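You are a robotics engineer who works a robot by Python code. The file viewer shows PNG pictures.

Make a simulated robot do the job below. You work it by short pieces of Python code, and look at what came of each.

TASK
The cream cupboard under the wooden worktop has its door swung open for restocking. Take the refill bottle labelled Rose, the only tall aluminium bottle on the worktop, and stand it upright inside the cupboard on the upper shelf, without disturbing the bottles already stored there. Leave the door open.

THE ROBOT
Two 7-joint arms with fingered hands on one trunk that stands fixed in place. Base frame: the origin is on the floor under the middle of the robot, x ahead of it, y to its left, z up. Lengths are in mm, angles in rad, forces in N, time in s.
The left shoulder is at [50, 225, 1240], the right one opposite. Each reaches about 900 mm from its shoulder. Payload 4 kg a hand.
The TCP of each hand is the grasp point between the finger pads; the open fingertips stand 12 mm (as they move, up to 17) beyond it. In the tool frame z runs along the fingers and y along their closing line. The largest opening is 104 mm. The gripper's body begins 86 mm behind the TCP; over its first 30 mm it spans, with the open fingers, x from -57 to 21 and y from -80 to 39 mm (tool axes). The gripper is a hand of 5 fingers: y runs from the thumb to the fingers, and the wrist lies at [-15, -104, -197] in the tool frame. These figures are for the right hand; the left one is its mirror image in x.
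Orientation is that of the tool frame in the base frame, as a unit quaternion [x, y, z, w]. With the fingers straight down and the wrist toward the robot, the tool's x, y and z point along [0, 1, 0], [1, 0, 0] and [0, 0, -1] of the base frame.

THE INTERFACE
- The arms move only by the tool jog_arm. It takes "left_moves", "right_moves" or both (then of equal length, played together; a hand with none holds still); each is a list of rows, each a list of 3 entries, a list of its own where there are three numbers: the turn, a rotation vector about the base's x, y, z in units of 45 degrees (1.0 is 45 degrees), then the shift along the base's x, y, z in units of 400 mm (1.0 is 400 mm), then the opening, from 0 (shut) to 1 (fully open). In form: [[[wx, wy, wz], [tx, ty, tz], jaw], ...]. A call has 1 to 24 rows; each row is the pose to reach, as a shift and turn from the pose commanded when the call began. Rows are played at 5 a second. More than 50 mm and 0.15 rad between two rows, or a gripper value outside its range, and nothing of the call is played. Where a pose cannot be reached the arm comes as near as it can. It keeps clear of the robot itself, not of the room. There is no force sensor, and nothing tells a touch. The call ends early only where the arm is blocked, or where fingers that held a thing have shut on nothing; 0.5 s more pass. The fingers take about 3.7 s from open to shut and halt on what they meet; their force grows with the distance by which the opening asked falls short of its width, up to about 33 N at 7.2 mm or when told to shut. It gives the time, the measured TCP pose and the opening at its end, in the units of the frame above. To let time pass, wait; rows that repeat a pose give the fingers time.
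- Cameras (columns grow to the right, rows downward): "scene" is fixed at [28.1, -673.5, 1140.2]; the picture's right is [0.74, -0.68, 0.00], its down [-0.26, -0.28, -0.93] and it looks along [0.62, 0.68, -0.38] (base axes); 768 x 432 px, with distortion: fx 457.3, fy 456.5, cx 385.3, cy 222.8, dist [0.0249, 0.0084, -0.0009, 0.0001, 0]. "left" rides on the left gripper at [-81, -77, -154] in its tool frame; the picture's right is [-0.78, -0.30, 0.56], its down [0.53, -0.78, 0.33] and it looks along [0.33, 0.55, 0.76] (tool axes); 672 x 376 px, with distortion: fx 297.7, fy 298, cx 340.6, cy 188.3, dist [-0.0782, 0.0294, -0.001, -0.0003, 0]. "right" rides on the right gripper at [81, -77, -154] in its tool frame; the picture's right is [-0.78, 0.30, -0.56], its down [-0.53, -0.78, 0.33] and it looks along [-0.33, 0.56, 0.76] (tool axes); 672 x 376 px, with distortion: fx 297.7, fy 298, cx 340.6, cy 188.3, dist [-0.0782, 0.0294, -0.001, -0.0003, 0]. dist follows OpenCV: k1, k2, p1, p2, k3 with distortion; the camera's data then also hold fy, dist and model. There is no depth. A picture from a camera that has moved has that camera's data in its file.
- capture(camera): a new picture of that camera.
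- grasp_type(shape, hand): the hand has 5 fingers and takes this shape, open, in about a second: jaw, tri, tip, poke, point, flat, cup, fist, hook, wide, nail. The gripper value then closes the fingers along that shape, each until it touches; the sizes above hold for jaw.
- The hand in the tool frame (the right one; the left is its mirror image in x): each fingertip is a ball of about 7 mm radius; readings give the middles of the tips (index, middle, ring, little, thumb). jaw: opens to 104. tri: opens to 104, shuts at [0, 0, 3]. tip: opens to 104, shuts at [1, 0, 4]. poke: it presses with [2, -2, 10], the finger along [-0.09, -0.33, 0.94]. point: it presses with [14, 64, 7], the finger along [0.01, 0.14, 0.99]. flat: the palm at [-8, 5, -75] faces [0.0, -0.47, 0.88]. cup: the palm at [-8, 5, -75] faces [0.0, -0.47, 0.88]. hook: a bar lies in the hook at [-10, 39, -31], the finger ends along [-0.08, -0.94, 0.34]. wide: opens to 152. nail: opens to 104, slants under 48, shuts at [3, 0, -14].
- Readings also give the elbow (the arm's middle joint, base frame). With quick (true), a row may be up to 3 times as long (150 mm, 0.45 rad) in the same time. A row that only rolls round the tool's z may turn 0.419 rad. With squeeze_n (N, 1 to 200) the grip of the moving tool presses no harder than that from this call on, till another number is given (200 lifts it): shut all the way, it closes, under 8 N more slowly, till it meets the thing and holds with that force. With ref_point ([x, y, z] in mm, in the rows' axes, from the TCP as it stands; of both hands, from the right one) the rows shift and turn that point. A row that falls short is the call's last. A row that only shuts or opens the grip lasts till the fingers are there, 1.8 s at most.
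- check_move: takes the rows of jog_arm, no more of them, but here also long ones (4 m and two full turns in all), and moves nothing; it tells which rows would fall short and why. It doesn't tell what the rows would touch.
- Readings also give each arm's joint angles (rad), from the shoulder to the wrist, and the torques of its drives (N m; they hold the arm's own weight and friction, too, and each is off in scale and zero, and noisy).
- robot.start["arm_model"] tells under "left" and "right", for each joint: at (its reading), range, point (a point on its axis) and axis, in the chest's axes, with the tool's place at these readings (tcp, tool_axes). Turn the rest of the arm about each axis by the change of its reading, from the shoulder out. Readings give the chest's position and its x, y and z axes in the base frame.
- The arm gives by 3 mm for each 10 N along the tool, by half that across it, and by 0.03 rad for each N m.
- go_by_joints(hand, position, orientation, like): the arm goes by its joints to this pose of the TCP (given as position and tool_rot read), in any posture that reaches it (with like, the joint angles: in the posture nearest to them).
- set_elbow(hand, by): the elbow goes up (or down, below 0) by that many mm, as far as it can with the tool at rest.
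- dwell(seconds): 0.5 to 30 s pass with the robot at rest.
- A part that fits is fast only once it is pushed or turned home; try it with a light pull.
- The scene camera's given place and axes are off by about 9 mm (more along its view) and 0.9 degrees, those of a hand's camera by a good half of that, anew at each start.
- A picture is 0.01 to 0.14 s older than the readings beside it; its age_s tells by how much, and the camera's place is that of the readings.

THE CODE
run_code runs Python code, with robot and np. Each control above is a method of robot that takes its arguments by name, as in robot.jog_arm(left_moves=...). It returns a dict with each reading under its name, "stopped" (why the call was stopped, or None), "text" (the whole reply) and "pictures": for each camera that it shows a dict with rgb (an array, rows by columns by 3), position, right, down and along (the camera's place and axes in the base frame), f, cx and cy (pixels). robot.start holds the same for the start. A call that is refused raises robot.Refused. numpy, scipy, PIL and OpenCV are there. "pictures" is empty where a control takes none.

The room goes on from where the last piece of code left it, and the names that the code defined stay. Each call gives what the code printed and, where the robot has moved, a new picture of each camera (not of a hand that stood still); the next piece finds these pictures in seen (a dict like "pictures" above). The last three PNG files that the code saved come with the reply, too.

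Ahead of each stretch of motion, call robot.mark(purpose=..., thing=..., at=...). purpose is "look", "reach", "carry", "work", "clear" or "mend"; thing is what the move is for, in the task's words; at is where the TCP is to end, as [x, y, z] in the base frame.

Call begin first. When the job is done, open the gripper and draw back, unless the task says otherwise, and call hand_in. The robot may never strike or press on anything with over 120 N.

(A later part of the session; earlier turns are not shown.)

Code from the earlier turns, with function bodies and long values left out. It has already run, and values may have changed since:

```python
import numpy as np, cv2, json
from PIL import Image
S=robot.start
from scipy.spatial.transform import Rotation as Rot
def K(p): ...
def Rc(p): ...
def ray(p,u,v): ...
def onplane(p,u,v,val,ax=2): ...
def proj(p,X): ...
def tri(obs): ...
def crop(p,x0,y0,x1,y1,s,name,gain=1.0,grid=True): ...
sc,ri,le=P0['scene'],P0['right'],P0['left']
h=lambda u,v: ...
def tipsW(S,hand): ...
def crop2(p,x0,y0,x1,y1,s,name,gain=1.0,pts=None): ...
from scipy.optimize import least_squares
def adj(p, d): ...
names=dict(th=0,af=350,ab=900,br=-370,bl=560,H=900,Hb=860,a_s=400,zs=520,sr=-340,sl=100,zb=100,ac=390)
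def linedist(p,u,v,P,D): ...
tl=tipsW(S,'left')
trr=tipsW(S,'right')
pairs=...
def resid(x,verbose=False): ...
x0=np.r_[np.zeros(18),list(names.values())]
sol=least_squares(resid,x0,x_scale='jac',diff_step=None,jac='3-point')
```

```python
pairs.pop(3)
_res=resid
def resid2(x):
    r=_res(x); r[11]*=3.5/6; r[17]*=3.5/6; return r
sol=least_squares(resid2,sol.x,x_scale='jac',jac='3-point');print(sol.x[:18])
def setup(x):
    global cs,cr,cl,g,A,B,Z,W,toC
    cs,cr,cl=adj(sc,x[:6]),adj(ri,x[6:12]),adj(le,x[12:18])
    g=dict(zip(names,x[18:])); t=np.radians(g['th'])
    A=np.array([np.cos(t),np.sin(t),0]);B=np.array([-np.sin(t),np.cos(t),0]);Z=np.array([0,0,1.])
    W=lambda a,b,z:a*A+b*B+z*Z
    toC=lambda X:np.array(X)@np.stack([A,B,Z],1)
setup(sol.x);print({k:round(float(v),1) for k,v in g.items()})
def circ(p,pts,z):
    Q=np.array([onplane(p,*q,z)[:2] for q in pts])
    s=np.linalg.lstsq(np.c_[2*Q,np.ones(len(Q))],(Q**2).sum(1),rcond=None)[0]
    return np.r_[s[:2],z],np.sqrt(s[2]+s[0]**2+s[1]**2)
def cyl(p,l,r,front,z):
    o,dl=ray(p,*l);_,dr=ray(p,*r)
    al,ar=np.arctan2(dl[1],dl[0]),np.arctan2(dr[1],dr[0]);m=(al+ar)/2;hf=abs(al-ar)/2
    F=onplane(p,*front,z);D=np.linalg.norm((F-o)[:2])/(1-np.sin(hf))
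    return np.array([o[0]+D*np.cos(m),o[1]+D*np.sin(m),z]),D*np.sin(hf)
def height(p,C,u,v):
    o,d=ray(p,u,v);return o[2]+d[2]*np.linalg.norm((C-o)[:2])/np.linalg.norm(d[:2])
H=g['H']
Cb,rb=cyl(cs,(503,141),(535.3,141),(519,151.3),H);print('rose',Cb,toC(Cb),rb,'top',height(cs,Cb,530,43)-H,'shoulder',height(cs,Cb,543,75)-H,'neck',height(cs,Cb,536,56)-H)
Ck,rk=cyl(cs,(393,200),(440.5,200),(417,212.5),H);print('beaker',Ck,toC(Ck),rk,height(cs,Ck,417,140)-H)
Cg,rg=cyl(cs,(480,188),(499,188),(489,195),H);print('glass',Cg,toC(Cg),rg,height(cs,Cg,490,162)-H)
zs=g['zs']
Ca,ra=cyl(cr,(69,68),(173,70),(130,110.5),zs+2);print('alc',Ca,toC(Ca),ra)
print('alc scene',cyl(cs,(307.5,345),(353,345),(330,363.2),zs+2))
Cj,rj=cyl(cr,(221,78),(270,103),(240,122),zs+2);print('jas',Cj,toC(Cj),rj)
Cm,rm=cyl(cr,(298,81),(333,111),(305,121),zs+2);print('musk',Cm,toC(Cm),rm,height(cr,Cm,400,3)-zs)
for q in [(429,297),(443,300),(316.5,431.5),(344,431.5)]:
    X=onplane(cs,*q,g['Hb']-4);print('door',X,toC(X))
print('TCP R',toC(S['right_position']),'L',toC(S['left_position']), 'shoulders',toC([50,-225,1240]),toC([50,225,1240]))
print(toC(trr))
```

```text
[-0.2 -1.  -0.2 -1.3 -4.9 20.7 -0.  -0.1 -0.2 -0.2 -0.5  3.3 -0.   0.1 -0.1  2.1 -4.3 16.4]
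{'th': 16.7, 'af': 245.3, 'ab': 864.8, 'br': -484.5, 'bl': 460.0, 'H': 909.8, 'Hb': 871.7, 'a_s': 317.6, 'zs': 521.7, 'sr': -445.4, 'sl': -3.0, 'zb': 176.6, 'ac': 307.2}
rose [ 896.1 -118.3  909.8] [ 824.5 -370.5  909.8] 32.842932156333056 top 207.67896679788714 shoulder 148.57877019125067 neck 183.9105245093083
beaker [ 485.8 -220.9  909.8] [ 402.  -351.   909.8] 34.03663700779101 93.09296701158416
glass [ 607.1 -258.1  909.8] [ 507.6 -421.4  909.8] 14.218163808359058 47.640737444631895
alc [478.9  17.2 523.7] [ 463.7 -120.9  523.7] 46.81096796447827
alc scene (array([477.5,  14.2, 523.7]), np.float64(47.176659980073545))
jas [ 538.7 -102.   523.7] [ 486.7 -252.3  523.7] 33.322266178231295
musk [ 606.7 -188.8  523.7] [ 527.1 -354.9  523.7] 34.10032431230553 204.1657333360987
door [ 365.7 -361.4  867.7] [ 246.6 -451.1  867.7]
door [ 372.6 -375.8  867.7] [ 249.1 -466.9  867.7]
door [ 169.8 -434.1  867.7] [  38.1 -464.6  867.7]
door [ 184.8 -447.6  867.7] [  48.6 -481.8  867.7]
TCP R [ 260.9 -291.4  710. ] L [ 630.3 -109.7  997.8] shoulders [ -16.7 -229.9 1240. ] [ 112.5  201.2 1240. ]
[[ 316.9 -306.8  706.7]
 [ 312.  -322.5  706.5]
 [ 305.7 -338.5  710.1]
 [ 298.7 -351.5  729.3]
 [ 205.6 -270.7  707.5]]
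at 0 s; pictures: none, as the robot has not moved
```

```python
AM=S['arm_model']['right'];CH=np.array([0,0,1239.6])
q0m=np.array(AM['at']);PT=np.array(AM['point'])+CH;AX=np.array(AM['axis']);AX/=np.linalg.norm(AX,axis=1)[:,None]
LIM=np.array(AM['range']);T0=np.array(AM['tcp'])+CH;R0=np.array(AM['tool_axes']).T
def rod(a,t):
    Kx=np.array([[0,-a[2],a[1]],[a[2],0,-a[0]],[-a[1],a[0],0]]);return np.eye(3)+np.sin(t)*Kx+(1-np.cos(t))*Kx@Kx
def fk(q):
    R=np.eye(3);t=np.zeros(3);pts=[]
    for i in range(7):
        pts.append(R@PT[i]+t)
        Ri=rod(AX[i],q[i]-q0m[i]);t=R@(PT[i]-Ri@PT[i])+t;R=R@Ri
    return R@T0+t,R@R0,np.array(pts)
def ori(yaw,pitch,roll=0):
    # yaw relative to the cupboard's depth axis (left +), pitch down
    base=np.array([[0,0,1.],[0,-1,0],[1,0,0]]).T
    return Rot.from_euler('ZYX',[g['th']+yaw,pitch,roll],degrees=True).as_matrix()@base
def ik(P,R,qi,w=2.0):
    def f(q):
        p,r,_=fk(q);return np.r_[p-P,300*Rot.from_matrix(r@R.T).as_rotvec(),w*(q-qi)]
    s=least_squares(f,np.clip(qi,LIM[:,0]+1e-3,LIM[:,1]-1e-3),bounds=(LIM[:,0],LIM[:,1]))
    return s.x,np.linalg.norm(s.fun[:6])
print(np.linalg.norm(PT[3]-PT[1]),np.linalg.norm(PT[5]-PT[3]),R0.T@(PT[5]-T0))
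for e in [0.035,.2,.4,.6,2.2,2.4,2.51]:
    q=q0m.copy();q[3]=e;pts=fk(q)[2];print(e,np.linalg.norm(pts[5]-pts[1]))
WR=R0.T@(PT[5]-T0);SH=PT[1]
for yaw in [0,8,15]:
  for pit in [10,15,20,25,30]:
    R=ori(yaw,pit);P=Cb+[0,0,125]+R[:,2]*4
    P2=W(400,-320,zs+125)
    print(yaw,pit,round(np.linalg.norm(P+R@WR-SH)),toC(P+R@WR),round(np.linalg.norm(P2+R@WR-SH)),toC(P2+R@WR))
print(toC(onplane(cs,527,0,0,0)))
def onA(p,u,v,a):
    o,d=ray(p,u,v);return toC(o+d*(a-o@A)/(d@A))
for a in [865,800,750,700,600,500]:print(onA(cs,527,0,a))
crop2(sc,330,0,600,70,5,'a.png',1.6)
print(onplane(cr,70,287,60),onplane(cr,135,330,60))
```

```text
350.62474242414777 330.61724092974947 [ -15.  -104.5 -197.2]
0.035 680.6634471325723
0.2 680.6625066054153
0.4 674.4616292173134
0.6 661.5278205859822
2.2 344.54694952491496
2.4 284.2811135935478
2.51 249.91664170331595
0 10 675 [ 631.6 -266.  1053.6] 614 [ 203.2 -215.5  666.1]
0 15 673 [ 634.  -266.  1070.3] 599 [ 205.6 -215.5  683.2]
0 20 673 [ 637.8 -266.  1086.8] 585 [ 209.6 -215.5  700. ]
0 25 675 [ 643.1 -266.  1102.9] 572 [ 214.9 -215.5  716.4]
0 30 678 [ 649.7 -266.  1118.4] 561 [ 221.7 -215.5  732.3]
8 10 665 [ 619.  -293.8 1053.6] 610 [ 190.6 -243.9  666.1]
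8 15 663 [ 621.3 -293.5 1070.3] 595 [ 193.  -243.6  683.2]
8 20 663 [ 625.1 -292.9 1086.8] 580 [ 196.9 -243.   700. ]
8 25 664 [ 630.3 -292.2 1102.9] 567 [ 202.2 -242.3  716.4]
8 30 667 [ 636.8 -291.3 1118.4] 555 [ 208.9 -241.3  732.3]
15 10 661 [ 611.2 -319.4 1053.6] 609 [ 182.9 -270.   666.1]
15 15 658 [ 613.4 -318.8 1070.3] 593 [ 185.2 -269.4  683.2]
15 20 658 [ 617.1 -317.8 1086.8] 579 [ 189.  -268.3  700. ]
15 25 659 [ 622.2 -316.5 1102.9] 565 [ 194.2 -266.9  716.4]
15 30 662 [ 628.6 -314.8 1118.4] 553 [ 200.7 -265.2  732.3]
[-196.3 -655.3 1134.2]
[ 865.  -343.2 1195.6]
[ 800.  -362.3 1191.8]
[ 750.  -377.  1188.9]
[ 700.  -391.7 1186. ]
[ 600.  -421.1 1180.2]
[ 500.  -450.5 1174.5]
[270.6   5.9  60. ] [ 232.7 -141.9   60. ]
at 0 s; pictures: a.png
```

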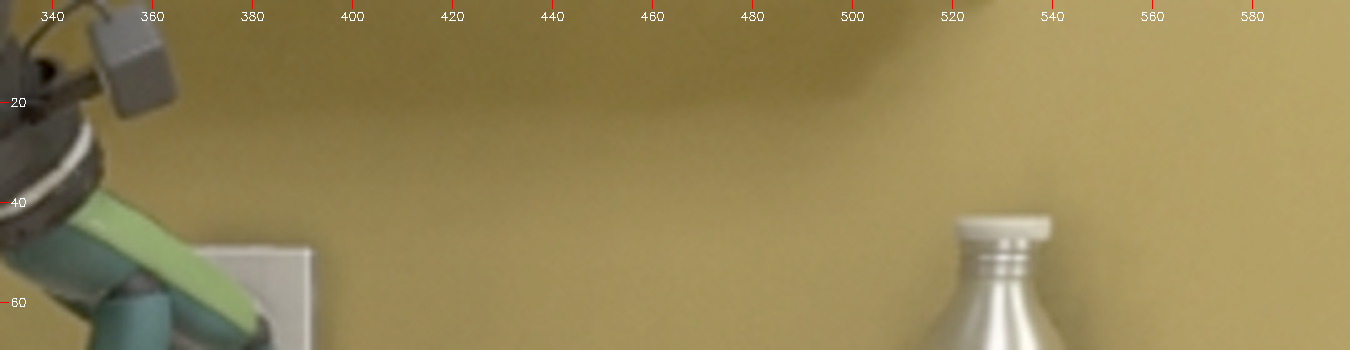

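```python
from scipy.sparse import lil_matrix
from scipy.interpolate import CubicSpline
def fkv(Q):
    n=len(Q);R=np.tile(np.eye(3),(n,1,1));t=np.zeros((n,3));pts=[]
    for i in range(7):
        pts.append(R@PT[i]+t)
        a=AX[i];Kx=np.array([[0,-a[2],a[1]],[a[2],0,-a[0]],[-a[1],a[0],0]]);th=(Q[:,i]-q0m[i])[:,None,None]
        Ri=np.eye(3)+np.sin(th)*Kx+(1-np.cos(th))*(Kx@Kx)
        t=np.einsum('nij,nj->ni',R,PT[i]-Ri@PT[i])+t;R=R@Ri
    return R@T0+t,R@R0,np.stack(pts,1)
HS=np.array([[6,59,3,11],[-11,59,4,11],[-28,60,0,11],[-43,57,-19,11],[0,-60,2,11],[0,-50,-30,14],[0,-35,-70,24],
    [8,55,-35,14],[-20,55,-38,14],[-45,45,-45,14],[5,25,-75,20],[-40,22,-78,20],[-15,-10,-100,38],[-15,-55,-130,42],[-15,-80,-165,42],[-15,-104,-197,45],[81,-77,-160,32]],float)
def sdbox(X,lo,hi):
    lo,hi=np.array(lo,float),np.array(hi,float);d=np.abs(X-(lo+hi)/2)-(hi-lo)/2
    return np.linalg.norm(np.maximum(d,0),axis=-1)+np.minimum(d.max(-1),0)
def sdcyl(X,C,r,hh):
    d=np.stack([np.linalg.norm(X[...,:2]-C[:2],axis=-1)-r,np.abs(X[...,2]-C[2]-hh/2)-hh/2],-1)
    return np.linalg.norm(np.maximum(d,0),axis=-1)+np.minimum(d.max(-1),0)
def sdcap(X,a,b,r):
    a,b=np.array(a,float),np.array(b,float);t=np.clip((X-a)@(b-a)/((b-a)@(b-a)),0,1)
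    return np.linalg.norm(X-a-t[...,None]*(b-a),axis=-1)-r
def obst(X):
    C=toC(X)
    return dict(top=sdbox(C,[g['af'],g['br'],g['Hb']],[g['ab'],g['bl'],g['H']]),
      rail=sdbox(C,[300,-465,848],[860,0,880]),
      door=sdbox(C,[-160,-500,150],[305,-450,870]),
      rside=sdbox(C,[287,-485,0],[860,g['sr'],872]),lside=sdbox(C,[255,g['sl'],0],[860,460,872]),
      shelf=sdbox(C,[g['a_s'],g['sr'],zs-18],[860,g['sl'],zs]),
      beaker=sdcyl(X,Ck,42,97),glass=sdcyl(X,Cg,20,50),
      funnel=sdcyl(X,np.array([756,-56,H]),20,52),
      alc=sdcyl(X,Ca,47,270),jas=sdcyl(X,Cj,34,208),musk=sdcyl(X,Cm,34,208),
      lcam=sdcap(X,[558,-4,1154],[545,10,1175],35),lhand=sdcap(X,[575,76,1000],[695,76,1000],25),lhand2=sdcap(X,[531,91,1196],[640,91,1070],45),
      trunk=sdbox(X,[-110,-130,0],[110,130,1350]),
      scam=sdcap(X,[10,-690,1150],[10,-690,0],50))
def spheres(Q,extra=None):
    P,R,pts=fkv(Q);hs=HS if extra is None else np.r_[HS,extra]
    X=P[:,None]+np.einsum('nij,kj->nki',R,hs[:,:3]);r=list(hs[:,3])
    F=[pts[:,3]*(1-t)+pts[:,5]*t for t in (0,.2,.4,.6,.8)];r+=[58,58,55,50,45]
    return np.concatenate([X,np.stack(F,1)],1),np.array(r),P,R,pts
def clear(Q,extra=None):
    X,r,*_=spheres(Q,extra);return {k:(int((d-r).min()),int((d-r).min(1).argmin()),int((d-r).min(0).argmin())) for k,d in obst(X).items()}
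def plan(Qi,Pend,Rend,extra=None,marg={},up=None,m0=40,nfev=60,wj=60):
    N=len(Qi);qs=Qi[0]
    def blocks(x):
        Q=np.r_[[qs],x.reshape(-1,7)];X,r,P,R,pts=spheres(Q,extra)
        col=np.concatenate([np.maximum(0,marg.get(k,m0)-(d-r)) for k,d in obst(X).items()],1)*1.0
        lim=600*(np.maximum(0,LIM[:,0]+.2-Q)+np.maximum(0,Q-LIM[:,1]+.2))
        F=np.c_[P*.5,R.reshape(-1,9)*50,Q*wj]
        v=np.r_[np.zeros((1,F.shape[1])),np.diff(F,axis=0)]
        a=np.r_[np.zeros((1,F.shape[1])),np.diff(F,2,axis=0),np.zeros((1,F.shape[1]))]*2
        e=np.zeros((N,6));e[-1]=np.r_[P[-1]-Pend,300*Rot.from_matrix(R[-1]@Rend.T).as_rotvec()]*10
        u=np.zeros((N,2)) if up is None else (R@up)[:,:2]*3000
        return np.c_[col,lim,v,a,e,u]
    m=blocks(Qi[1:].ravel()).shape[1];sp=lil_matrix((N*m,(N-1)*7),dtype=int)
    for i in range(1,N): sp[max(0,i-1)*m:min(N,i+2)*m,(i-1)*7:i*7]=1
    s=least_squares(lambda x:blocks(x).ravel(),Qi[1:].ravel(),jac_sparsity=sp,max_nfev=nfev)
    return np.r_[[qs],s.x.reshape(-1,7)],s.cost
def show(Q):
    P,R,pts=fkv(Q)
    for i in range(len(Q)):print(i,toC(P[i]).round(),'w',toC(pts[i,5]).round(),'e',toC(pts[i,3]).round(),' '.join('%.2f'%v for v in Q[i]))
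Rg=ori(8,18);HG=120
Pg=Cb+[0,0,HG]
Ppre=W(640,-392,1065)
qs=np.array(S['right_joint angles'])
qe,err=ik(Ppre,Rg,np.array([.5,.6,-.2,1.5,0,-.3,0]));print(qe,err)
sl_=lambda Ra,Rb,s:Rot.from_rotvec(s*Rot.from_matrix(Rb@Ra.T).as_rotvec()).as_matrix()@Ra
wp=[qs]
for w_,s_ in [((50,-320,935),.15),((-10,-420,1000),.45),((60,-500,1130),.8),((260,-420,1160),1)]:
    R=sl_(R0,Rg,s_);q,err=ik(W(*w_)-R@WR,R,wp[-1]);wp.append(q);print(q,err)
wp.append(ik(Ppre,Rg,wp[-1])[0])
Qi=CubicSpline(np.linspace(0,1,6),np.array(wp))(np.linspace(0,1,22))
import time;t0=time.time()
Q1,c=plan(Qi,Ppre,Rg);print(c,time.time()-t0);show(Q1);print(clear(Q1))
```

```text
[ 0.5 -0.4  0.2  1.7 -0.4 -0.8  1.3] 0.050891500534461606
[-0.8  0.4  0.   2.3  0.  -0.7  0.6] 0.016672951827652962
[-1.1  0.5  0.5  2.3  0.5 -0.4  0.9] 0.02926637123534691
[-0.7  0.7  0.8  2.3  0.8 -0.7  1.4] 0.01962934683376487
[ 0.2  0.3  0.2  2.2  0.1 -1.1  1.6] 0.04203525832896802
10162.005622380066 6.108473062515259
0 [ 261. -290.  710.] w [ 158. -268.  907.] e [-171. -287.  930.] -0.46 0.30 -0.25 2.09 -0.16 -0.98 0.53
1 [ 243. -297.  717.] w [ 106. -277.  893.] e [-218. -264.  955.] -0.63 0.27 -0.14 2.11 -0.18 -0.68 0.61
2 [ 228. -304.  729.] w [  64. -283.  880.] e [-249. -238.  977.] -0.76 0.22 -0.05 2.10 -0.19 -0.40 0.70
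3 [ 213. -311.  746.] w [  28. -286.  868.] e [-268. -211.  996.] -0.85 0.15 0.03 2.08 -0.20 -0.14 0.79
4 [ 200. -317.  766.] w [  -2. -285.  857.] e [-277. -183. 1009.] -0.91 0.08 0.10 2.05 -0.21 0.10 0.89
5 [ 189. -322.  790.] w [ -23. -283.  848.] e [-278. -156. 1018.] -0.94 0.00 0.16 2.02 -0.21 0.31 0.98
6 [ 180. -326.  817.] w [ -37. -279.  844.] e [-274. -134. 1022.] -0.96 -0.06 0.21 2.01 -0.21 0.48 1.07
7 [ 178. -330.  850.] w [ -40. -279.  848.] e [-270. -119. 1024.] -0.96 -0.11 0.24 2.02 -0.21 0.60 1.16
8 [ 182. -334.  886.] w [ -34. -284.  862.] e [-268. -116. 1024.] -0.96 -0.12 0.26 2.07 -0.20 0.64 1.25
9 [ 194. -339.  922.] w [ -22. -293.  882.] e [-268. -122. 1021.] -0.95 -0.10 0.27 2.14 -0.19 0.62 1.34
10 [ 214. -344.  955.] w [  -0. -304.  904.] e [-265. -137. 1010.] -0.91 -0.06 0.26 2.20 -0.18 0.55 1.43
11 [ 242. -350.  985.] w [  29. -315.  926.] e [-254. -159.  992.] -0.84 -0.01 0.25 2.26 -0.17 0.44 1.51
12 [ 276. -355. 1011.] w [  63. -325.  948.] e [-235. -184.  969.] -0.74 0.04 0.22 2.29 -0.17 0.31 1.58
13 [ 312. -361. 1035.] w [ 100. -334.  970.] e [-207. -213.  946.] -0.62 0.10 0.19 2.31 -0.17 0.15 1.65
14 [ 350. -366. 1055.] w [ 136. -340.  995.] e [-172. -243.  926.] -0.49 0.16 0.15 2.32 -0.18 -0.02 1.71
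15 [ 389. -372. 1073.] w [ 173. -344. 1022.] e [-131. -275.  911.] -0.34 0.21 0.09 2.31 -0.19 -0.22 1.77
16 [ 429. -377. 1085.] w [ 211. -345. 1048.] e [ -84. -305.  904.] -0.19 0.26 0.02 2.29 -0.22 -0.42 1.83
17 [ 470. -381. 1092.] w [ 250. -343. 1071.] e [ -36. -334.  905.] -0.03 0.31 -0.06 2.23 -0.24 -0.61 1.89
18 [ 512. -384. 1092.] w [ 293. -339. 1089.] e [  13. -357.  914.] 0.14 0.34 -0.16 2.14 -0.26 -0.77 1.96
19 [ 555. -387. 1087.] w [ 338. -333. 1101.] e [  59. -376.  930.] 0.30 0.36 -0.27 2.02 -0.29 -0.91 2.04
20 [ 598. -390. 1078.] w [ 386. -325. 1109.] e [ 102. -393.  953.] 0.46 0.38 -0.40 1.88 -0.30 -1.01 2.14
21 [ 640. -392. 1065.] w [ 435. -315. 1112.] e [ 144. -403.  981.] 0.62 0.38 -0.54 1.71 -0.31 -1.10 2.25
{'top': (-4, 0, 16), 'rail': (27, 0, 12), 'door': (36, 8, 3), 'rside': (72, 2, 3), 'lside': (156, 0, 16), 'shelf': (173, 0, 1), 'beaker': (16, 21, 20), 'glass': (76, 21, 11), 'funnel': (117, 21, 4), 'alc': (173, 0, 7), 'jas': (131, 0, 7), 'musk': (169, 0, 0), 'lcam': (105, 21, 15), 'lhand': (186, 21, 4), 'lhand2': (180, 21, 4), 'trunk': (38, 4, 16), 'scam': (255, 17, 17)}
at 0 s; pictures: none, as the robot has not moved
```

```python
from scipy.spatial.transform import RotationSpline
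cmdP=np.array(S['right_position'],float);cmdR=Rot.from_quat(S['right_tool_rot']).as_matrix()
def resample(P,R,dp=40,dr=.12,ease=True):
    d=np.maximum(np.linalg.norm(np.diff(P,axis=0),axis=1)/dp,np.array([Rot.from_matrix(R[i+1]@R[i].T).magnitude() for i in range(len(R)-1)])/dr)
    s=np.r_[0,np.cumsum(d)];n=int(np.ceil(s[-1]))+(2 if ease else 0)
    w=np.ones(n)
    if ease and n>4:w[0]=w[-1]=.35;w[1]=w[-2]=.7
    t=np.cumsum(w)/w.sum()*s[-1];t[-1]=s[-1]
    return CubicSpline(s,P,bc_type='natural')(t),RotationSpline(s,Rot.from_matrix(R))(t).as_matrix()
def rows(P,R,jaw):
    J=np.broadcast_to(jaw,len(P))
    return [[(Rot.from_matrix(r@cmdR.T).as_rotvec()/(np.pi/4)).tolist(),((p-cmdP)/400).tolist(),float(j)] for p,r,j in zip(P,R,J)]
P,R,_=fkv(Q1);P[0]=cmdP;R[0]=cmdR
Pa,Ra=resample(P,R,45,.135);print(len(Pa))
r=robot.check_move(right_moves=rows(Pa,Ra,1)[:24]);print(r['text']);print(r.keys())
r=robot.check_move(right_moves=rows(np.r_[Pa[1::2],[Pg+Rg[:,2]*5]],np.r_[Ra[1::2],[Rg]],1));print(r['text'])
```

```text
25
every row is in reach
right fingertips at the last pose, as now bent (base frame): [[740.0, -245.0, 1076.0], [737.0, -248.0, 1059.0], [729.0, -252.0, 1044.0], [708.0, -260.0, 1035.0], [687.0, -141.0, 1069.0]]
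dict_keys(['stopped', 'text', 'every row is in reach', 'right fingertips at the last pose, as now bent (base frame)', 'pictures'])
every row is in reach
right fingertips at the last pose, as now bent (base frame): [[929.0, -167.0, 1034.0], [925.0, -170.0, 1017.0], [917.0, -173.0, 1002.0], [895.0, -181.0, 994.0], [877.0, -62.0, 1028.0]]
at 0 s; pictures: scene
```

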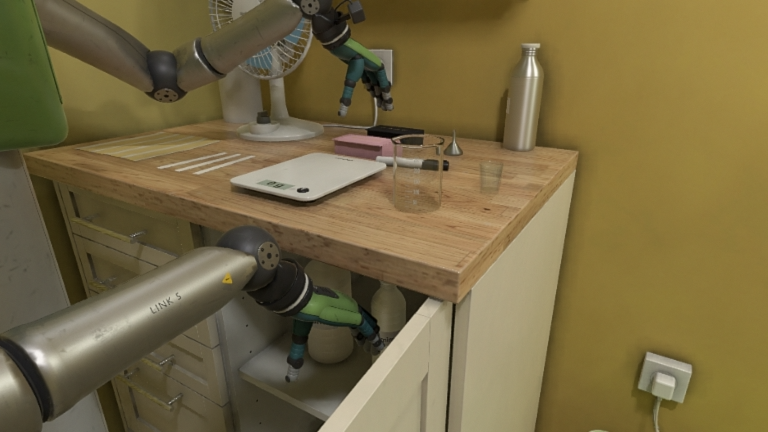

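```python
def plan(Qi,Pend,Rend,extra=None,marg={},up=None,m0=40,nfev=80,wj=40,wr=110):
    N=len(Qi);qs=Qi[0]
    def blocks(x):
        Q=np.r_[[qs],x.reshape(-1,7)];X,r,P,R,pts=spheres(Q,extra)
        col=np.concatenate([np.maximum(0,marg.get(k,m0)-(d-r)) for k,d in obst(X).items()],1)*1.5
        lim=600*(np.maximum(0,LIM[:,0]+.18-Q)+np.maximum(0,Q-LIM[:,1]+.18))
        F=np.c_[P*.5,R.reshape(-1,9)*wr,Q*wj]
        v=np.r_[np.zeros((1,F.shape[1])),np.diff(F,axis=0)]
        a=np.r_[np.zeros((1,F.shape[1])),np.diff(F,2,axis=0),np.zeros((1,F.shape[1]))]*2
        e=np.zeros((N,6));e[-1]=np.r_[P[-1]-Pend,300*Rot.from_matrix(R[-1]@Rend.T).as_rotvec()]*10
        u=np.zeros((N,2)) if up is None else (R@up)[:,:2]*3000
        return np.c_[col,lim,v,a,e,u,40*(Q[:,1]-.35)]
    m=blocks(Qi[1:].ravel()).shape[1];sp=lil_matrix((N*m,(N-1)*7),dtype=int)
    for i in range(1,N): sp[max(0,i-1)*m:min(N,i+2)*m,(i-1)*7:i*7]=1
    s=least_squares(lambda x:blocks(x).ravel(),Qi[1:].ravel(),jac_sparsity=sp,max_nfev=nfev)
    return np.r_[[qs],s.x.reshape(-1,7)],s.cost
Ppre=W(700,-388,1070)
Q1,c=plan(Q1,Ppre,Rg,marg=dict(beaker=50,door=45));print(c);show(Q1);print(clear(Q1));print(clear(Q1[2:]))
def swivel_clear(P,R,angs=(-15,0,20,45)):
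    out={}
    for an in angs:
        m={}
        for p,r in zip(P,R):
            w=p+r@WR;d=np.linalg.norm(w-SH);u=(w-SH)/d;x=(350.6**2-330.6**2+d*d)/(2*d);rr=np.sqrt(max(0,350.6**2-x*x))
            side=np.array([0,-1.,0]);side-=u*(side@u);side/=np.linalg.norm(side);dn=np.cross(u,side)
            e=SH+u*x+rr*(np.cos(np.radians(an))*dn+np.sin(np.radians(an))*side)
            X=np.array([e*(1-t)+w*t for t in np.linspace(0,1,9)]);ra=np.linspace(58,45,9)
            for k,dd in obst(X).items():m[k]=min(m.get(k,999),int((dd-ra).min()))
        out[an]={k:v for k,v in m.items() if v<70}
    return out
P,R,_=fkv(Q1);print(swivel_clear(P[1:],R[1:]))
print(swivel_clear(np.linspace(Ppre,Pg,6),[Rg]*6))
```

```text
16001.009863287825
0 [ 261. -290.  710.] w [ 158. -268.  907.] e [-171. -287.  930.] -0.46 0.30 -0.25 2.09 -0.16 -0.98 0.53
1 [ 240. -295.  713.] w [ 104. -281.  891.] e [-219. -291.  960.] -0.62 0.35 -0.18 2.10 -0.16 -0.67 0.62
2 [ 221. -299.  722.] w [  58. -295.  876.] e [-253. -290.  987.] -0.75 0.37 -0.11 2.09 -0.18 -0.38 0.72
3 [ 204. -304.  737.] w [  19. -308.  863.] e [-276. -282. 1009.] -0.85 0.36 -0.04 2.05 -0.21 -0.09 0.81
4 [ 188. -308.  755.] w [ -13. -320.  852.] e [-290. -267. 1024.] -0.92 0.33 0.04 2.01 -0.26 0.18 0.91
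5 [ 175. -312.  778.] w [ -38. -330.  843.] e [-298. -247. 1030.] -0.96 0.28 0.12 1.97 -0.30 0.41 1.01
6 [ 165. -315.  805.] w [ -55. -338.  839.] e [-299. -227. 1032.] -0.98 0.21 0.19 1.94 -0.33 0.61 1.11
7 [ 161. -319.  839.] w [ -61. -343.  845.] e [-299. -210. 1032.] -0.98 0.16 0.25 1.96 -0.34 0.74 1.20
8 [ 167. -323.  879.] w [ -55. -348.  862.] e [-298. -203. 1032.] -0.98 0.14 0.29 2.01 -0.32 0.79 1.29
9 [ 187. -328.  922.] w [ -33. -352.  889.] e [-297. -210. 1029.] -0.97 0.16 0.30 2.10 -0.28 0.73 1.36
10 [ 218. -332.  962.] w [   0. -355.  916.] e [-287. -226. 1017.] -0.92 0.20 0.28 2.19 -0.24 0.61 1.42
11 [ 257. -336.  998.] w [  40. -355.  945.] e [-267. -244.  995.] -0.82 0.23 0.25 2.27 -0.21 0.45 1.49
12 [ 300. -338. 1032.] w [  84. -352.  973.] e [-235. -264.  967.] -0.69 0.26 0.19 2.32 -0.20 0.26 1.55
13 [ 346. -340. 1061.] w [ 130. -345. 1002.] e [-188. -284.  939.] -0.52 0.29 0.12 2.34 -0.21 0.04 1.61
14 [ 394. -342. 1086.] w [ 177. -337. 1033.] e [-131. -303.  916.] -0.33 0.30 0.03 2.34 -0.24 -0.20 1.66
15 [ 441. -345. 1104.] w [ 222. -328. 1062.] e [ -69. -321.  905.] -0.13 0.30 -0.06 2.30 -0.27 -0.43 1.72
16 [ 489. -349. 1115.] w [ 268. -321. 1088.] e [  -8. -340.  907.] 0.06 0.31 -0.16 2.23 -0.31 -0.64 1.80
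17 [ 535. -355. 1119.] w [ 315. -315. 1109.] e [  47. -366.  923.] 0.25 0.34 -0.27 2.12 -0.34 -0.82 1.92
18 [ 579. -363. 1118.] w [ 361. -313. 1125.] e [  92. -406.  957.] 0.45 0.43 -0.43 1.99 -0.33 -0.97 2.10
19 [ 620. -372. 1109.] w [ 406. -313. 1132.] e [ 130. -441. 1001.] 0.65 0.51 -0.64 1.84 -0.28 -1.07 2.29
20 [ 660. -380. 1093.] w [ 450. -313. 1130.] e [ 165. -459. 1046.] 0.85 0.54 -0.86 1.67 -0.21 -1.11 2.49
21 [ 700. -388. 1070.] w [ 495. -311. 1117.] e [ 200. -457. 1084.] 1.02 0.51 -1.08 1.47 -0.14 -1.10 2.67
{'top': (-4, 0, 16), 'rail': (27, 0, 12), 'door': (39, 18, 17), 'rside': (79, 1, 3), 'lside': (156, 0, 16), 'shelf': (173, 0, 1), 'beaker': (43, 20, 20), 'glass': (109, 20, 11), 'funnel': (103, 21, 4), 'alc': (173, 0, 7), 'jas': (131, 0, 7), 'musk': (169, 0, 0), 'lcam': (77, 21, 15), 'lhand': (177, 21, 4), 'lhand2': (159, 21, 15), 'trunk': (39, 3, 16), 'scam': (247, 8, 15)}
{'top': (34, 6, 1), 'rail': (71, 0, 7), 'door': (39, 16, 17), 'rside': (79, 0, 3), 'lside': (214, 0, 16), 'shelf': (204, 0, 1), 'beaker': (43, 18, 20), 'glass': (109, 18, 11), 'funnel': (103, 19, 4), 'alc': (211, 0, 0), 'jas': (174, 0, 0), 'musk': (209, 0, 0), 'lcam': (77, 19, 15), 'lhand': (177, 19, 4), 'lhand2': (159, 19, 15), 'trunk': (39, 1, 16), 'scam': (247, 6, 15)}
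{-15: {'top': 15, 'rail': 69, 'door': 54, 'beaker': 19, 'trunk': -36}, 0: {'top': 13, 'rail': 66, 'door': 54, 'beaker': 4, 'trunk': 33}, 20: {'top': 27, 'door': 54, 'beaker': -4}, 45: {'top': 68, 'door': 41, 'beaker': 14}}
{-15: {'top': 16, 'rail': 68, 'beaker': 17, 'lcam': 52}, 0: {'top': 13, 'rail': 66, 'beaker': 0, 'lcam': 59}, 20: {'top': 27, 'beaker': -10, 'lcam': 66}, 45: {'top': 68, 'beaker': 5}}
at 0 s; pictures: none, as the robot has not moved
```

```python
_,_,pts=fk(qs)
im=cv2.resize(sc['rgb'],None,fx=2,fy=2,interpolation=cv2.INTER_CUBIC)
def drawS(im,p,X,r,col=(255,0,0),s=2):
    for x,rr in zip(X,r):
        d=x-p['position'];d/=np.linalg.norm(d);u=np.cross(d,Z);u/=np.linalg.norm(u);v=np.cross(d,u)
        t=np.linspace(0,2*np.pi,30);q=proj(p,x+rr*(np.outer(np.cos(t),u)+np.outer(np.sin(t),v)))
        cv2.polylines(im,[((q+.5)*s).astype(np.int32)],True,col,1)
X,r_,*_=spheres(qs[None]);drawS(im,cs,X[0],r_)
Image.fromarray(im).save('a.png')
ax=(pts[5]-pts[3]);L=np.linalg.norm(ax);ax/=L
for q in [h(400,497),h(300,537),h(200,577),h(100,622),h(10,665),h(480,582),h(400,640),h(300,700),h(200,768),h(110,835)]:
    o,d=ray(cs,*q);n=np.cross(d,ax);n/=np.linalg.norm(n)
    t=np.linalg.lstsq(np.c_[ax,-d],o-pts[3],rcond=None)[0]
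    print(round(t[0]/L,2),round((o-pts[3])@n,1))
```

```text
0.85 -27.8
0.68 -27.2
0.54 -26.7
0.43 -24.5
0.34 -22.0
0.91 29.7
0.74 36.3
0.58 38.2
0.45 42.5
0.35 47.5
at 0 s; pictures: a.png
```

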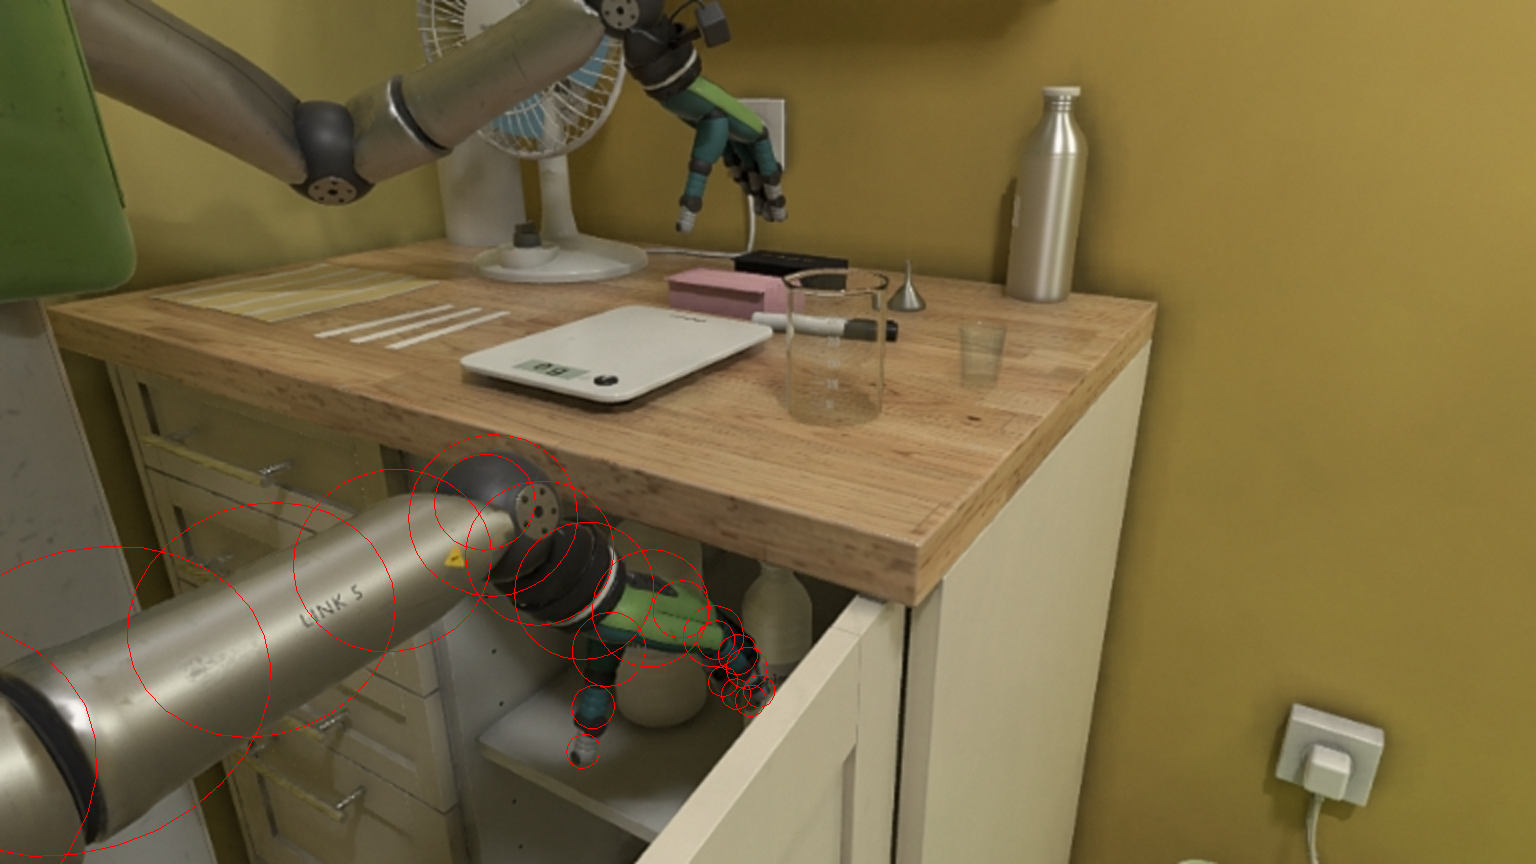

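```python
def swivel_clear(P,R,angs=(0,20,45),keys=('top','beaker','door','lcam','trunk')):
    out={}
    for an in angs:
        m={k:[] for k in keys}
        for p,r in zip(P,R):
            w=p+r@WR;d=np.linalg.norm(w-SH);u=(w-SH)/d;x=(350.6**2-330.6**2+d*d)/(2*d);rr=np.sqrt(max(0,350.6**2-x*x))
            side=np.array([0,-1.,0]);side-=u*(side@u);side/=np.linalg.norm(side);dn=np.cross(u,side)
            e=SH+u*x+rr*(np.cos(np.radians(an))*dn+np.sin(np.radians(an))*side)
            T=np.linspace(0,1,17);X=np.array([e*(1-t)+w*t for t in T]);ra=np.interp(T,[0,.3,.58,1],[52,50,39,36])
            ob=obst(X)
            for k in keys:m[k].append(int((ob[k]-ra).min()))
        out[an]={k:(min(v),int(np.argmin(v))) for k,v in m.items()}
    return out
for yaw,pit,hg in [(8,18,120),(8,22,128),(4,22,128),(4,25,128),(8,25,128)]:
    R=ori(yaw,pit);Pg=Cb+[0,0,hg]+R[:,2]*3;hz=R[:,2]*[1,1,0];hz/=np.linalg.norm(hz)
    print(yaw,pit,hg,[min(v['beaker'][0] for v in swivel_clear([Pg-hz*d+Z*d*.6],[R]).values()) for d in (0,20,40,70,100,140,180)],[min(v['top'][0] for v in swivel_clear([Pg-hz*d+Z*d*.6],[R]).values()) for d in (0,20,40,70,100,140,180)])
```

```text
8 18 120 [27, 11, 3, 3, 8, 23, 43] [117, 87, 67, 45, 31, 22, 20]
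8 22 128 [38, 22, 14, 11, 15, 29, 47] [124, 95, 76, 55, 39, 28, 23]
4 22 128 [47, 28, 19, 14, 17, 29, 45] [134, 101, 80, 57, 41, 28, 22]
4 25 128 [55, 34, 24, 19, 20, 30, 45] [141, 108, 86, 63, 47, 32, 25]
8 25 128 [45, 28, 19, 16, 18, 31, 48] [131, 102, 82, 60, 45, 32, 26]
at 0 s; pictures: none, as the robot has not moved
```

```python
print('rail',onA(cr,*h(1143,0),g['ac']),onA(cr,*h(1343,263),g['ac']))
Rg=ori(5,23);HG=128
P,R,_=fkv(Q1);P[0]=cmdP;R[0]=cmdR
P[5:13]-=np.outer([3,6,8,10,10,8,4,0],A)
Pa,Ra=resample(P[:13],R[:13],42,.13);print(len(Pa))
def go(P,R,jaw,**k):
    global cmdP,cmdR,last
    last=robot.jog_arm(right_moves=rows(P,R,jaw),**k)
    cmdP,cmdR=np.array(P[-1]),np.array(R[-1])
    Rm=Rot.from_quat(last['right_tool_rot']).as_matrix()
    print('stopped',last['stopped'],'t',last['time_s'],'pos',last['right_position'],'err',np.array(last['right_position'])-cmdP,np.degrees(Rot.from_matrix(Rm@cmdR.T).as_rotvec()),'gap',last['right_finger_gap'])
    print('q',last['right_joint angles'],'tau',last['right_joint torques'],'elbowC',toC(last['right_elbow']),'tips',last['right_fingertips'])
    return last
c=robot.check_move(right_moves=rows(Pa,Ra,1));print(c['text'])
assert 'every row is in reach' in c['text']
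robot.mark(purpose='reach',thing='refill bottle labelled Rose',at=Pa[-1].round().tolist())
r1=go(Pa,Ra,1)
```

```text
rail [ 307.2 -279.6  854.5] [ 307.2 -405.3  855.8]
17
every row is in reach
right fingertips at the last pose, as now bent (base frame): [[416.0, -267.0, 1071.0], [423.0, -275.0, 1058.0], [426.0, -286.0, 1045.0], [416.0, -304.0, 1033.0], [352.0, -202.0, 997.0]]
stopped None t 3.9 pos [383.1, -235.8, 1031.8] err [-1.   2.2  0.3] [-0.1  0.   0.3] gap 103.8
q [-0.71, 0.384, 0.134, 2.316, 0.311, 0.269, 1.061] tau [-1.23, 3.13, 1.72, 7.23, -0.25, 1.15, -0.04] elbowC [-241.9 -303.8  982.2] tips [[5.5, 57.9, 3.3], [-10.9, 58.8, 3.5], [-28.1, 58.6, -0.1], [-42.7, 56.7, -19.3], [-0.3, -59.0, 2.5]]
at 4 s; pictures: scene, right
```

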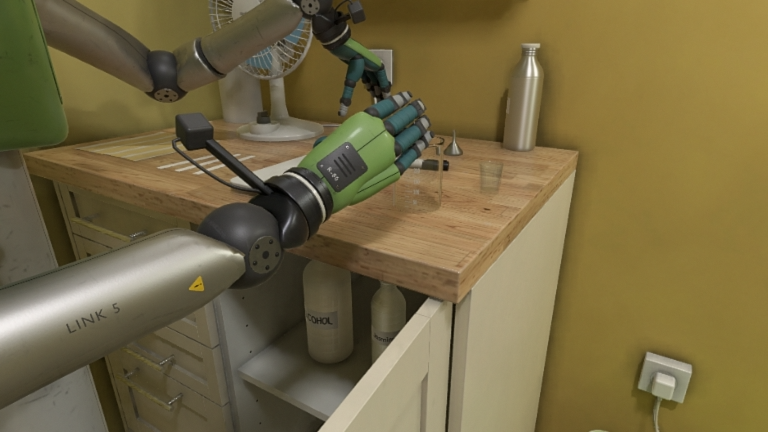

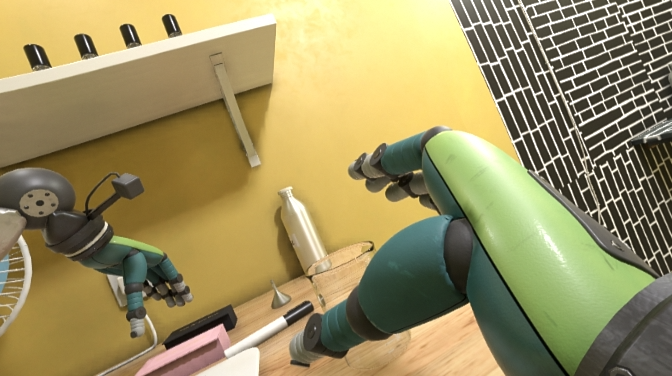

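```python
P1=dict(seen);c1=adj(P1['right'],sol.x[6:12])
print('shelf wall corner',onA(c1,273,83,g['ab']),onA(c1,0,167,g['ab']))
zsh=onA(c1,273,83,g['ab'])[2]
print('shelf front',toC(onplane(c1,276,23,zsh)),toC(onplane(c1,0,92,zsh)),'bracket top',toC(onplane(c1,216,57,zsh)),'bracket foot',onA(c1,256,166,g['ab']))
X,e=tri([(cs,530.3,43.2),(c1,284.5,188.5)]);print('cap',X,toC(X),e)
print(proj(c1,[Cb+Z*207,Cb,Ck+Z*93]))
crop2(P1['right'],230,140,430,376,4,'a.png',1,proj(c1,[Cb+Z*207,Cb,Ck+Z*93,[756,-56,960]]))
s1=adj(P1['scene'],sol.x[:6])
crop2(P1['scene'],160,70,480,300,4,'b.png',1.2,proj(s1,np.r_[tipsW(r1,'right'),[P1['right']['position']]]))
```

```text
shelf wall corner [ 864.8 -458.8 1384.9] [ 864.8  151.5 1388.5]
shelf front [ 619.3 -454.7 1384.9] [ 617.8  -31.8 1384.9] bracket top [ 676.4 -337.  1384.9] bracket foot [ 864.8 -337.3 1197.9]
cap [ 886.3 -125.2 1116.8] [ 813.1 -374.2 1116.8] [0.6, 0.6]
[[282.5 189.4]
 [317.4 269.9]
 [338.7 258.2]]
at 4 s; pictures: a.png, b.png
```

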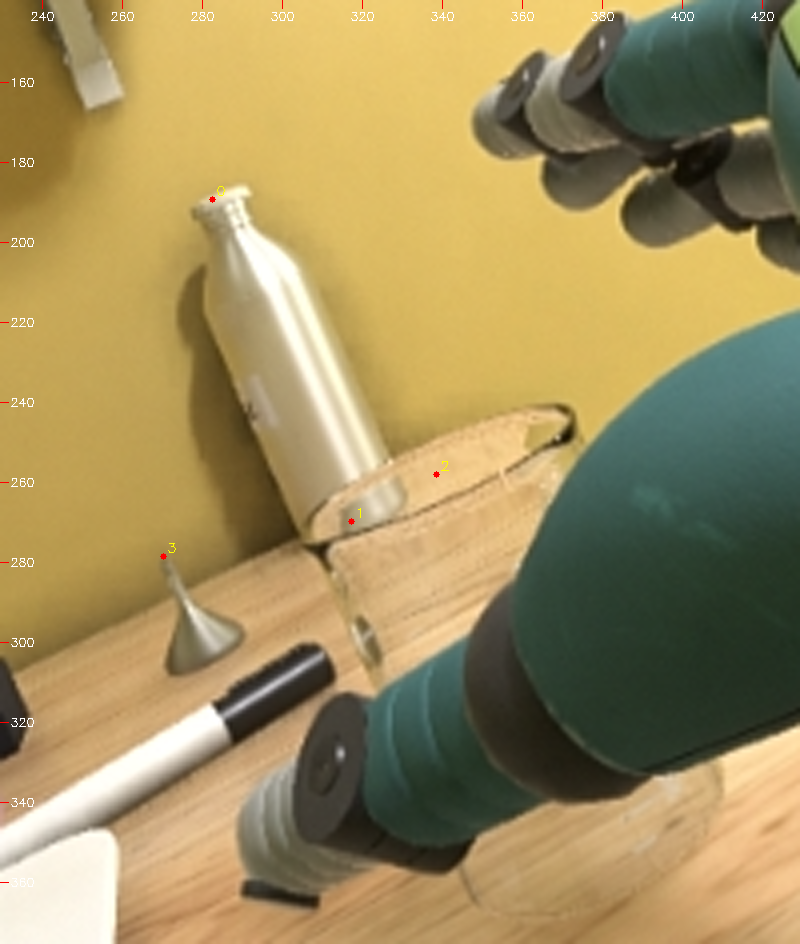

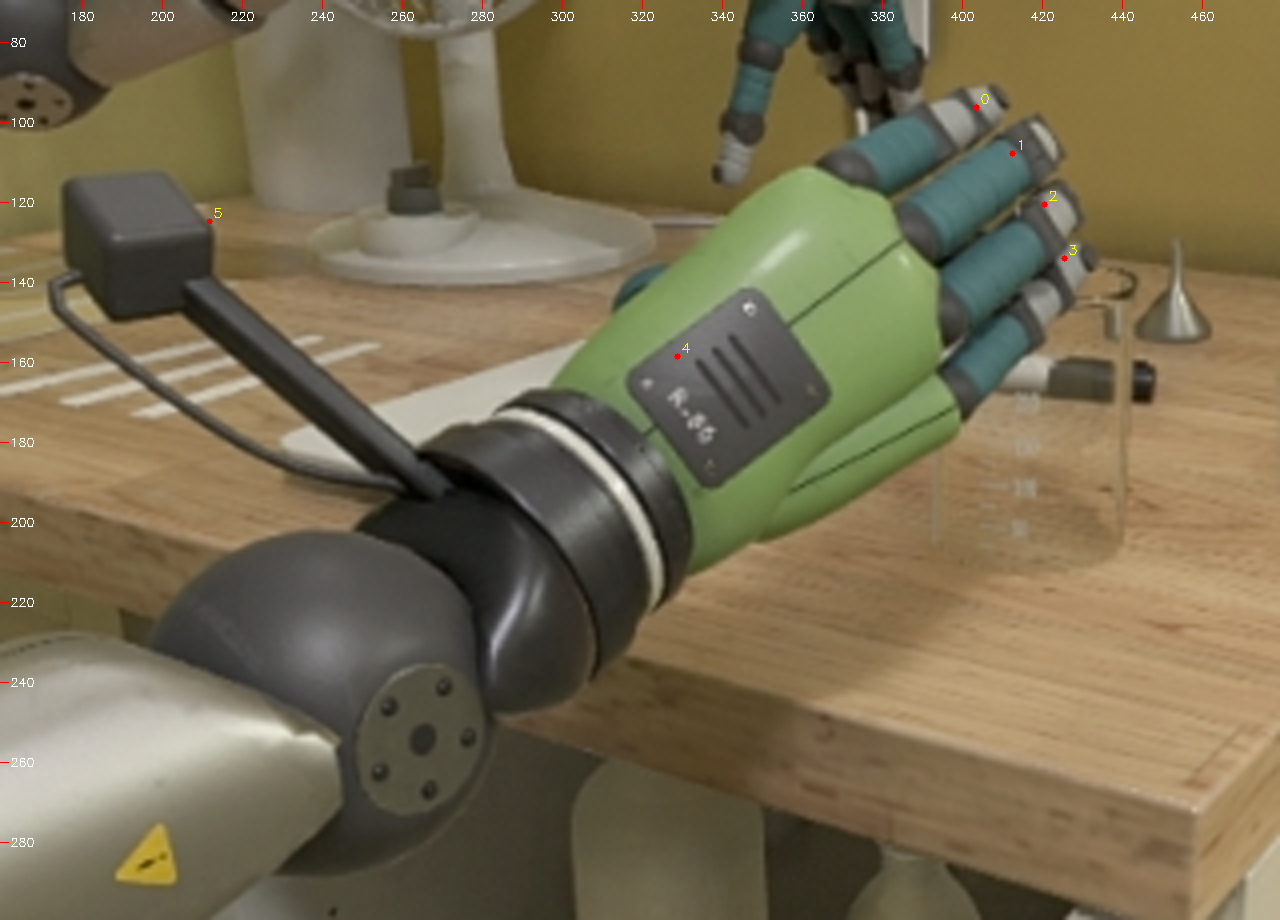

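```python
_obst0=obst
def obst(X):
    o=_obst0(X);C=toC(X)
    o['wshelf']=sdbox(C,[615,-460,1383],[865,400,1500]);o['brace']=sdcap(C,[676,-337,1385],[860,-337,1198],15);o['wall']=g['ab']-C[...,0]
    return o
def follow(P,R,q):
    Q=[]
    for p,r in zip(P,R):
        q,e=ik(p,r,q,w=1.0);Q.append(q)
        if e>2:print('ik err',e)
    return np.array(Q)
way=[((335,-340,1075),.2),((385,-342,1120),.42),((450,-348,1153),.65),((530,-360,1168),.85),((620,-374,1160),.97),((712,-382,1120),1)]
P=np.array([cmdP]+[W(*w) for w,s in way]);R=np.array([cmdR]+[sl_(cmdR,Rg,s) for w,s in way])
Pa,Ra=resample(P,R,42,.12);print(len(Pa))
Q=follow(Pa,Ra,np.array(last['right_joint angles']));show(Q);print(clear(Q));print(swivel_clear(Pa,Ra))
c=robot.check_move(right_moves=rows(np.r_[Pa,[Cb+Z*HG]],np.r_[Ra,[Rg]],1));print(c['text'])
```

```text
14
ik err 10.684807543538772
ik err 5.068265117460736
0 [ 308. -339. 1042.] w [  91. -346.  988.] e [-235. -290.  972.] -0.68 0.34 0.15 2.36 0.32 0.17 1.06
1 [ 324. -340. 1062.] w [ 105. -335. 1017.] e [-212. -266.  950.] -0.61 0.25 0.16 2.43 0.31 -0.04 1.05
2 [ 350. -341. 1090.] w [ 129. -320. 1059.] e [-157. -233.  918.] -0.45 0.12 0.15 2.51 0.23 -0.35 1.07
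3 [ 386. -345. 1110.] w [ 166. -310. 1091.] e [ -84. -218.  896.] -0.25 0.02 0.10 2.51 0.09 -0.61 1.13
4 [ 417. -345. 1135.] w [ 199. -296. 1134.] e [  -3. -198.  891.] -0.05 -0.10 0.05 2.51 -0.06 -0.89 1.14
5 [ 448. -348. 1152.] w [ 234. -287. 1168.] e [  67. -183.  902.] 0.14 -0.20 0.02 2.46 -0.20 -1.08 1.15
6 [ 486. -353. 1162.] w [ 276. -283. 1192.] e [ 120. -174.  921.] 0.29 -0.27 0.01 2.35 -0.33 -1.17 1.17
7 [ 524. -359. 1168.] w [ 318. -282. 1209.] e [ 159. -172.  942.] 0.41 -0.31 0.02 2.21 -0.42 -1.21 1.21
8 [ 563. -366. 1168.] w [ 361. -284. 1219.] e [ 188. -173.  960.] 0.51 -0.33 0.04 2.07 -0.49 -1.21 1.27
9 [ 602. -372. 1164.] w [ 403. -287. 1221.] e [ 209. -178.  977.] 0.59 -0.34 0.06 1.92 -0.53 -1.17 1.33
10 [ 639. -376. 1154.] w [ 442. -290. 1215.] e [ 224. -184.  989.] 0.66 -0.33 0.08 1.76 -0.57 -1.11 1.40
11 [ 675. -379. 1139.] w [ 479. -292. 1201.] e [ 236. -191. 1000.] 0.71 -0.32 0.10 1.61 -0.60 -1.03 1.47
12 [ 700. -381. 1126.] w [ 504. -294. 1189.] e [ 245. -197. 1008.] 0.75 -0.32 0.11 1.49 -0.63 -0.97 1.53
13 [ 712. -382. 1120.] w [ 516. -294. 1183.] e [ 249. -199. 1013.] 0.77 -0.31 0.11 1.43 -0.64 -0.94 1.56
{'top': (17, 9, 17), 'rail': (74, 9, 17), 'door': (112, 0, 15), 'rside': (145, 0, 11), 'lside': (145, 8, 17), 'shelf': (388, 6, 17), 'beaker': (50, 0, 2), 'glass': (158, 3, 2), 'funnel': (149, 13, 4), 'alc': (221, 10, 17), 'jas': (291, 11, 17), 'musk': (331, 13, 18), 'lcam': (51, 13, 21), 'lhand': (183, 13, 20), 'lhand2': (135, 13, 21), 'trunk': (-31, 5, 17), 'scam': (255, 0, 18), 'wshelf': (92, 11, 16), 'brace': (105, 13, 16), 'wall': (131, 13, 0)}
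{0: {'top': (19, 9), 'beaker': (37, 13), 'door': (121, 0), 'lcam': (62, 13), 'trunk': (33, 5)}, 20: {'top': (38, 9), 'beaker': (25, 13), 'door': (60, 5), 'lcam': (63, 13), 'trunk': (118, 3)}, 45: {'top': (95, 9), 'beaker': (52, 13), 'door': (51, 4), 'lcam': (63, 13), 'trunk': (138, 2)}}
right hand would fall short: row 4, 5, 6 (row 4: joint 4 at its end (1 is at the shoulder); short by 36.0 mm and 0.105 rad; another posture of the arm reaches the last pose)
right fingertips at the last pose, as now bent (base frame): [[922.0, -170.0, 1043.0], [917.0, -173.0, 1027.0], [907.0, -177.0, 1012.0], [885.0, -184.0, 1006.0], [876.0, -63.0, 1038.0]]
at 4 s; pictures: scene
```

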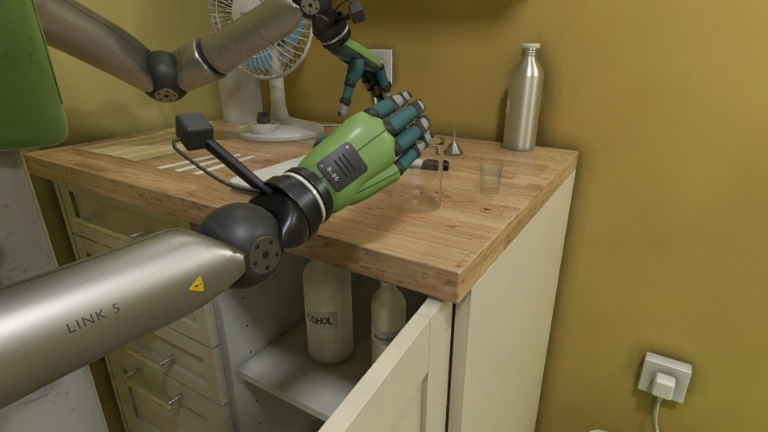

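```python
way=[((345,-355,1072),.12),((400,-375,1110),.3),((465,-390,1142),.52),((540,-395,1162),.76),((625,-391,1158),.94),((712,-383,1120),1)]
P=np.array([cmdP]+[W(*w) for w,s in way]);R=np.array([cmdR]+[sl_(cmdR,Rg,s) for w,s in way])
Pa,Ra=resample(P,R,42,.12);print(len(Pa),np.linalg.norm(Pa+Ra@WR-SH,axis=1))
def follow(P,R,q):
    Q=[]
    for p,r in zip(P,R):
        qi=q.copy();qi[1]+=.6*(.35-q[1])
        q,e=ik(p,r,qi,w=1.0);Q.append(q)
        if e>2:print('ik err',e)
    return np.array(Q)
Q=follow(Pa,Ra,np.array(last['right_joint angles']));show(Q);print(clear(Q));print(swivel_clear(Pa,Ra))
c=robot.check_move(right_moves=rows(np.r_[Pa,[Cb+Z*HG]],np.r_[Ra,[Rg]],1));print(c['text'])
```

```text
14 [303.1 292.2 281.6 277.7 282.2 295.8 318.5 349.7 387.  426.9 465.6 502.1 527.2 539.8]
0 [ 309. -342. 1040.] w [  93. -352.  985.] e [-233. -298.  972.] -0.67 0.36 0.15 2.34 0.32 0.19 1.06
1 [ 328. -349. 1058.] w [ 111. -352. 1007.] e [-210. -293.  954.] -0.59 0.33 0.16 2.37 0.33 0.04 1.07
2 [ 357. -360. 1081.] w [ 137. -353. 1038.] e [-166. -284.  927.] -0.45 0.26 0.17 2.41 0.31 -0.19 1.09
3 [ 387. -371. 1102.] w [ 167. -352. 1070.] e [-109. -276.  904.] -0.28 0.19 0.17 2.42 0.25 -0.43 1.13
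4 [ 419. -381. 1121.] w [ 199. -349. 1101.] e [ -46. -272.  893.] -0.10 0.13 0.14 2.41 0.15 -0.65 1.18
5 [ 453. -388. 1137.] w [ 234. -344. 1132.] e [  16. -274.  893.] 0.07 0.09 0.10 2.36 0.03 -0.85 1.25
6 [ 489. -393. 1151.] w [ 273. -336. 1160.] e [  72. -280.  904.] 0.23 0.06 0.03 2.29 -0.10 -1.01 1.34
7 [ 526. -395. 1160.] w [ 315. -327. 1185.] e [ 119. -288.  922.] 0.38 0.05 -0.04 2.18 -0.21 -1.14 1.44
8 [ 565. -395. 1164.] w [ 358. -318. 1204.] e [ 157. -297.  942.] 0.50 0.05 -0.10 2.05 -0.29 -1.23 1.54
9 [ 604. -393. 1162.] w [ 402. -311. 1213.] e [ 185. -306.  963.] 0.60 0.05 -0.17 1.91 -0.34 -1.27 1.65
10 [ 641. -390. 1153.] w [ 442. -305. 1211.] e [ 205. -314.  981.] 0.68 0.06 -0.23 1.76 -0.37 -1.26 1.75
11 [ 676. -387. 1139.] w [ 479. -300. 1199.] e [ 219. -319.  996.] 0.75 0.07 -0.29 1.60 -0.38 -1.21 1.85
12 [ 700. -384. 1126.] w [ 504. -297. 1189.] e [ 228. -325. 1008.] 0.79 0.08 -0.34 1.49 -0.38 -1.17 1.94
13 [ 712. -383. 1120.] w [ 516. -295. 1183.] e [ 233. -332. 1016.] 0.82 0.10 -0.39 1.43 -0.37 -1.16 2.00
{'top': (22, 9, 17), 'rail': (80, 10, 17), 'door': (106, 0, 15), 'rside': (131, 11, 17), 'lside': (260, 8, 17), 'shelf': (388, 7, 17), 'beaker': (24, 13, 19), 'glass': (154, 3, 2), 'funnel': (149, 13, 4), 'alc': (274, 11, 18), 'jas': (298, 10, 17), 'musk': (319, 12, 18), 'lcam': (56, 13, 15), 'lhand': (194, 13, 4), 'lhand2': (137, 13, 15), 'trunk': (65, 6, 17), 'scam': (247, 0, 18), 'wshelf': (93, 11, 16), 'brace': (105, 13, 16), 'wall': (131, 13, 0)}
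{0: {'top': (21, 9), 'beaker': (37, 13), 'door': (115, 0), 'lcam': (63, 13), 'trunk': (60, 6)}, 20: {'top': (40, 10), 'beaker': (25, 13), 'door': (46, 6), 'lcam': (64, 13), 'trunk': (150, 5)}, 45: {'top': (96, 11), 'beaker': (52, 13), 'door': (63, 5), 'lcam': (64, 13), 'trunk': (161, 0)}}
every row is in reach
right fingertips at the last pose, as now bent (base frame): [[922.0, -170.0, 1043.0], [917.0, -173.0, 1027.0], [907.0, -177.0, 1012.0], [885.0, -184.0, 1006.0], [876.0, -63.0, 1038.0]]
at 4 s; pictures: scene
```

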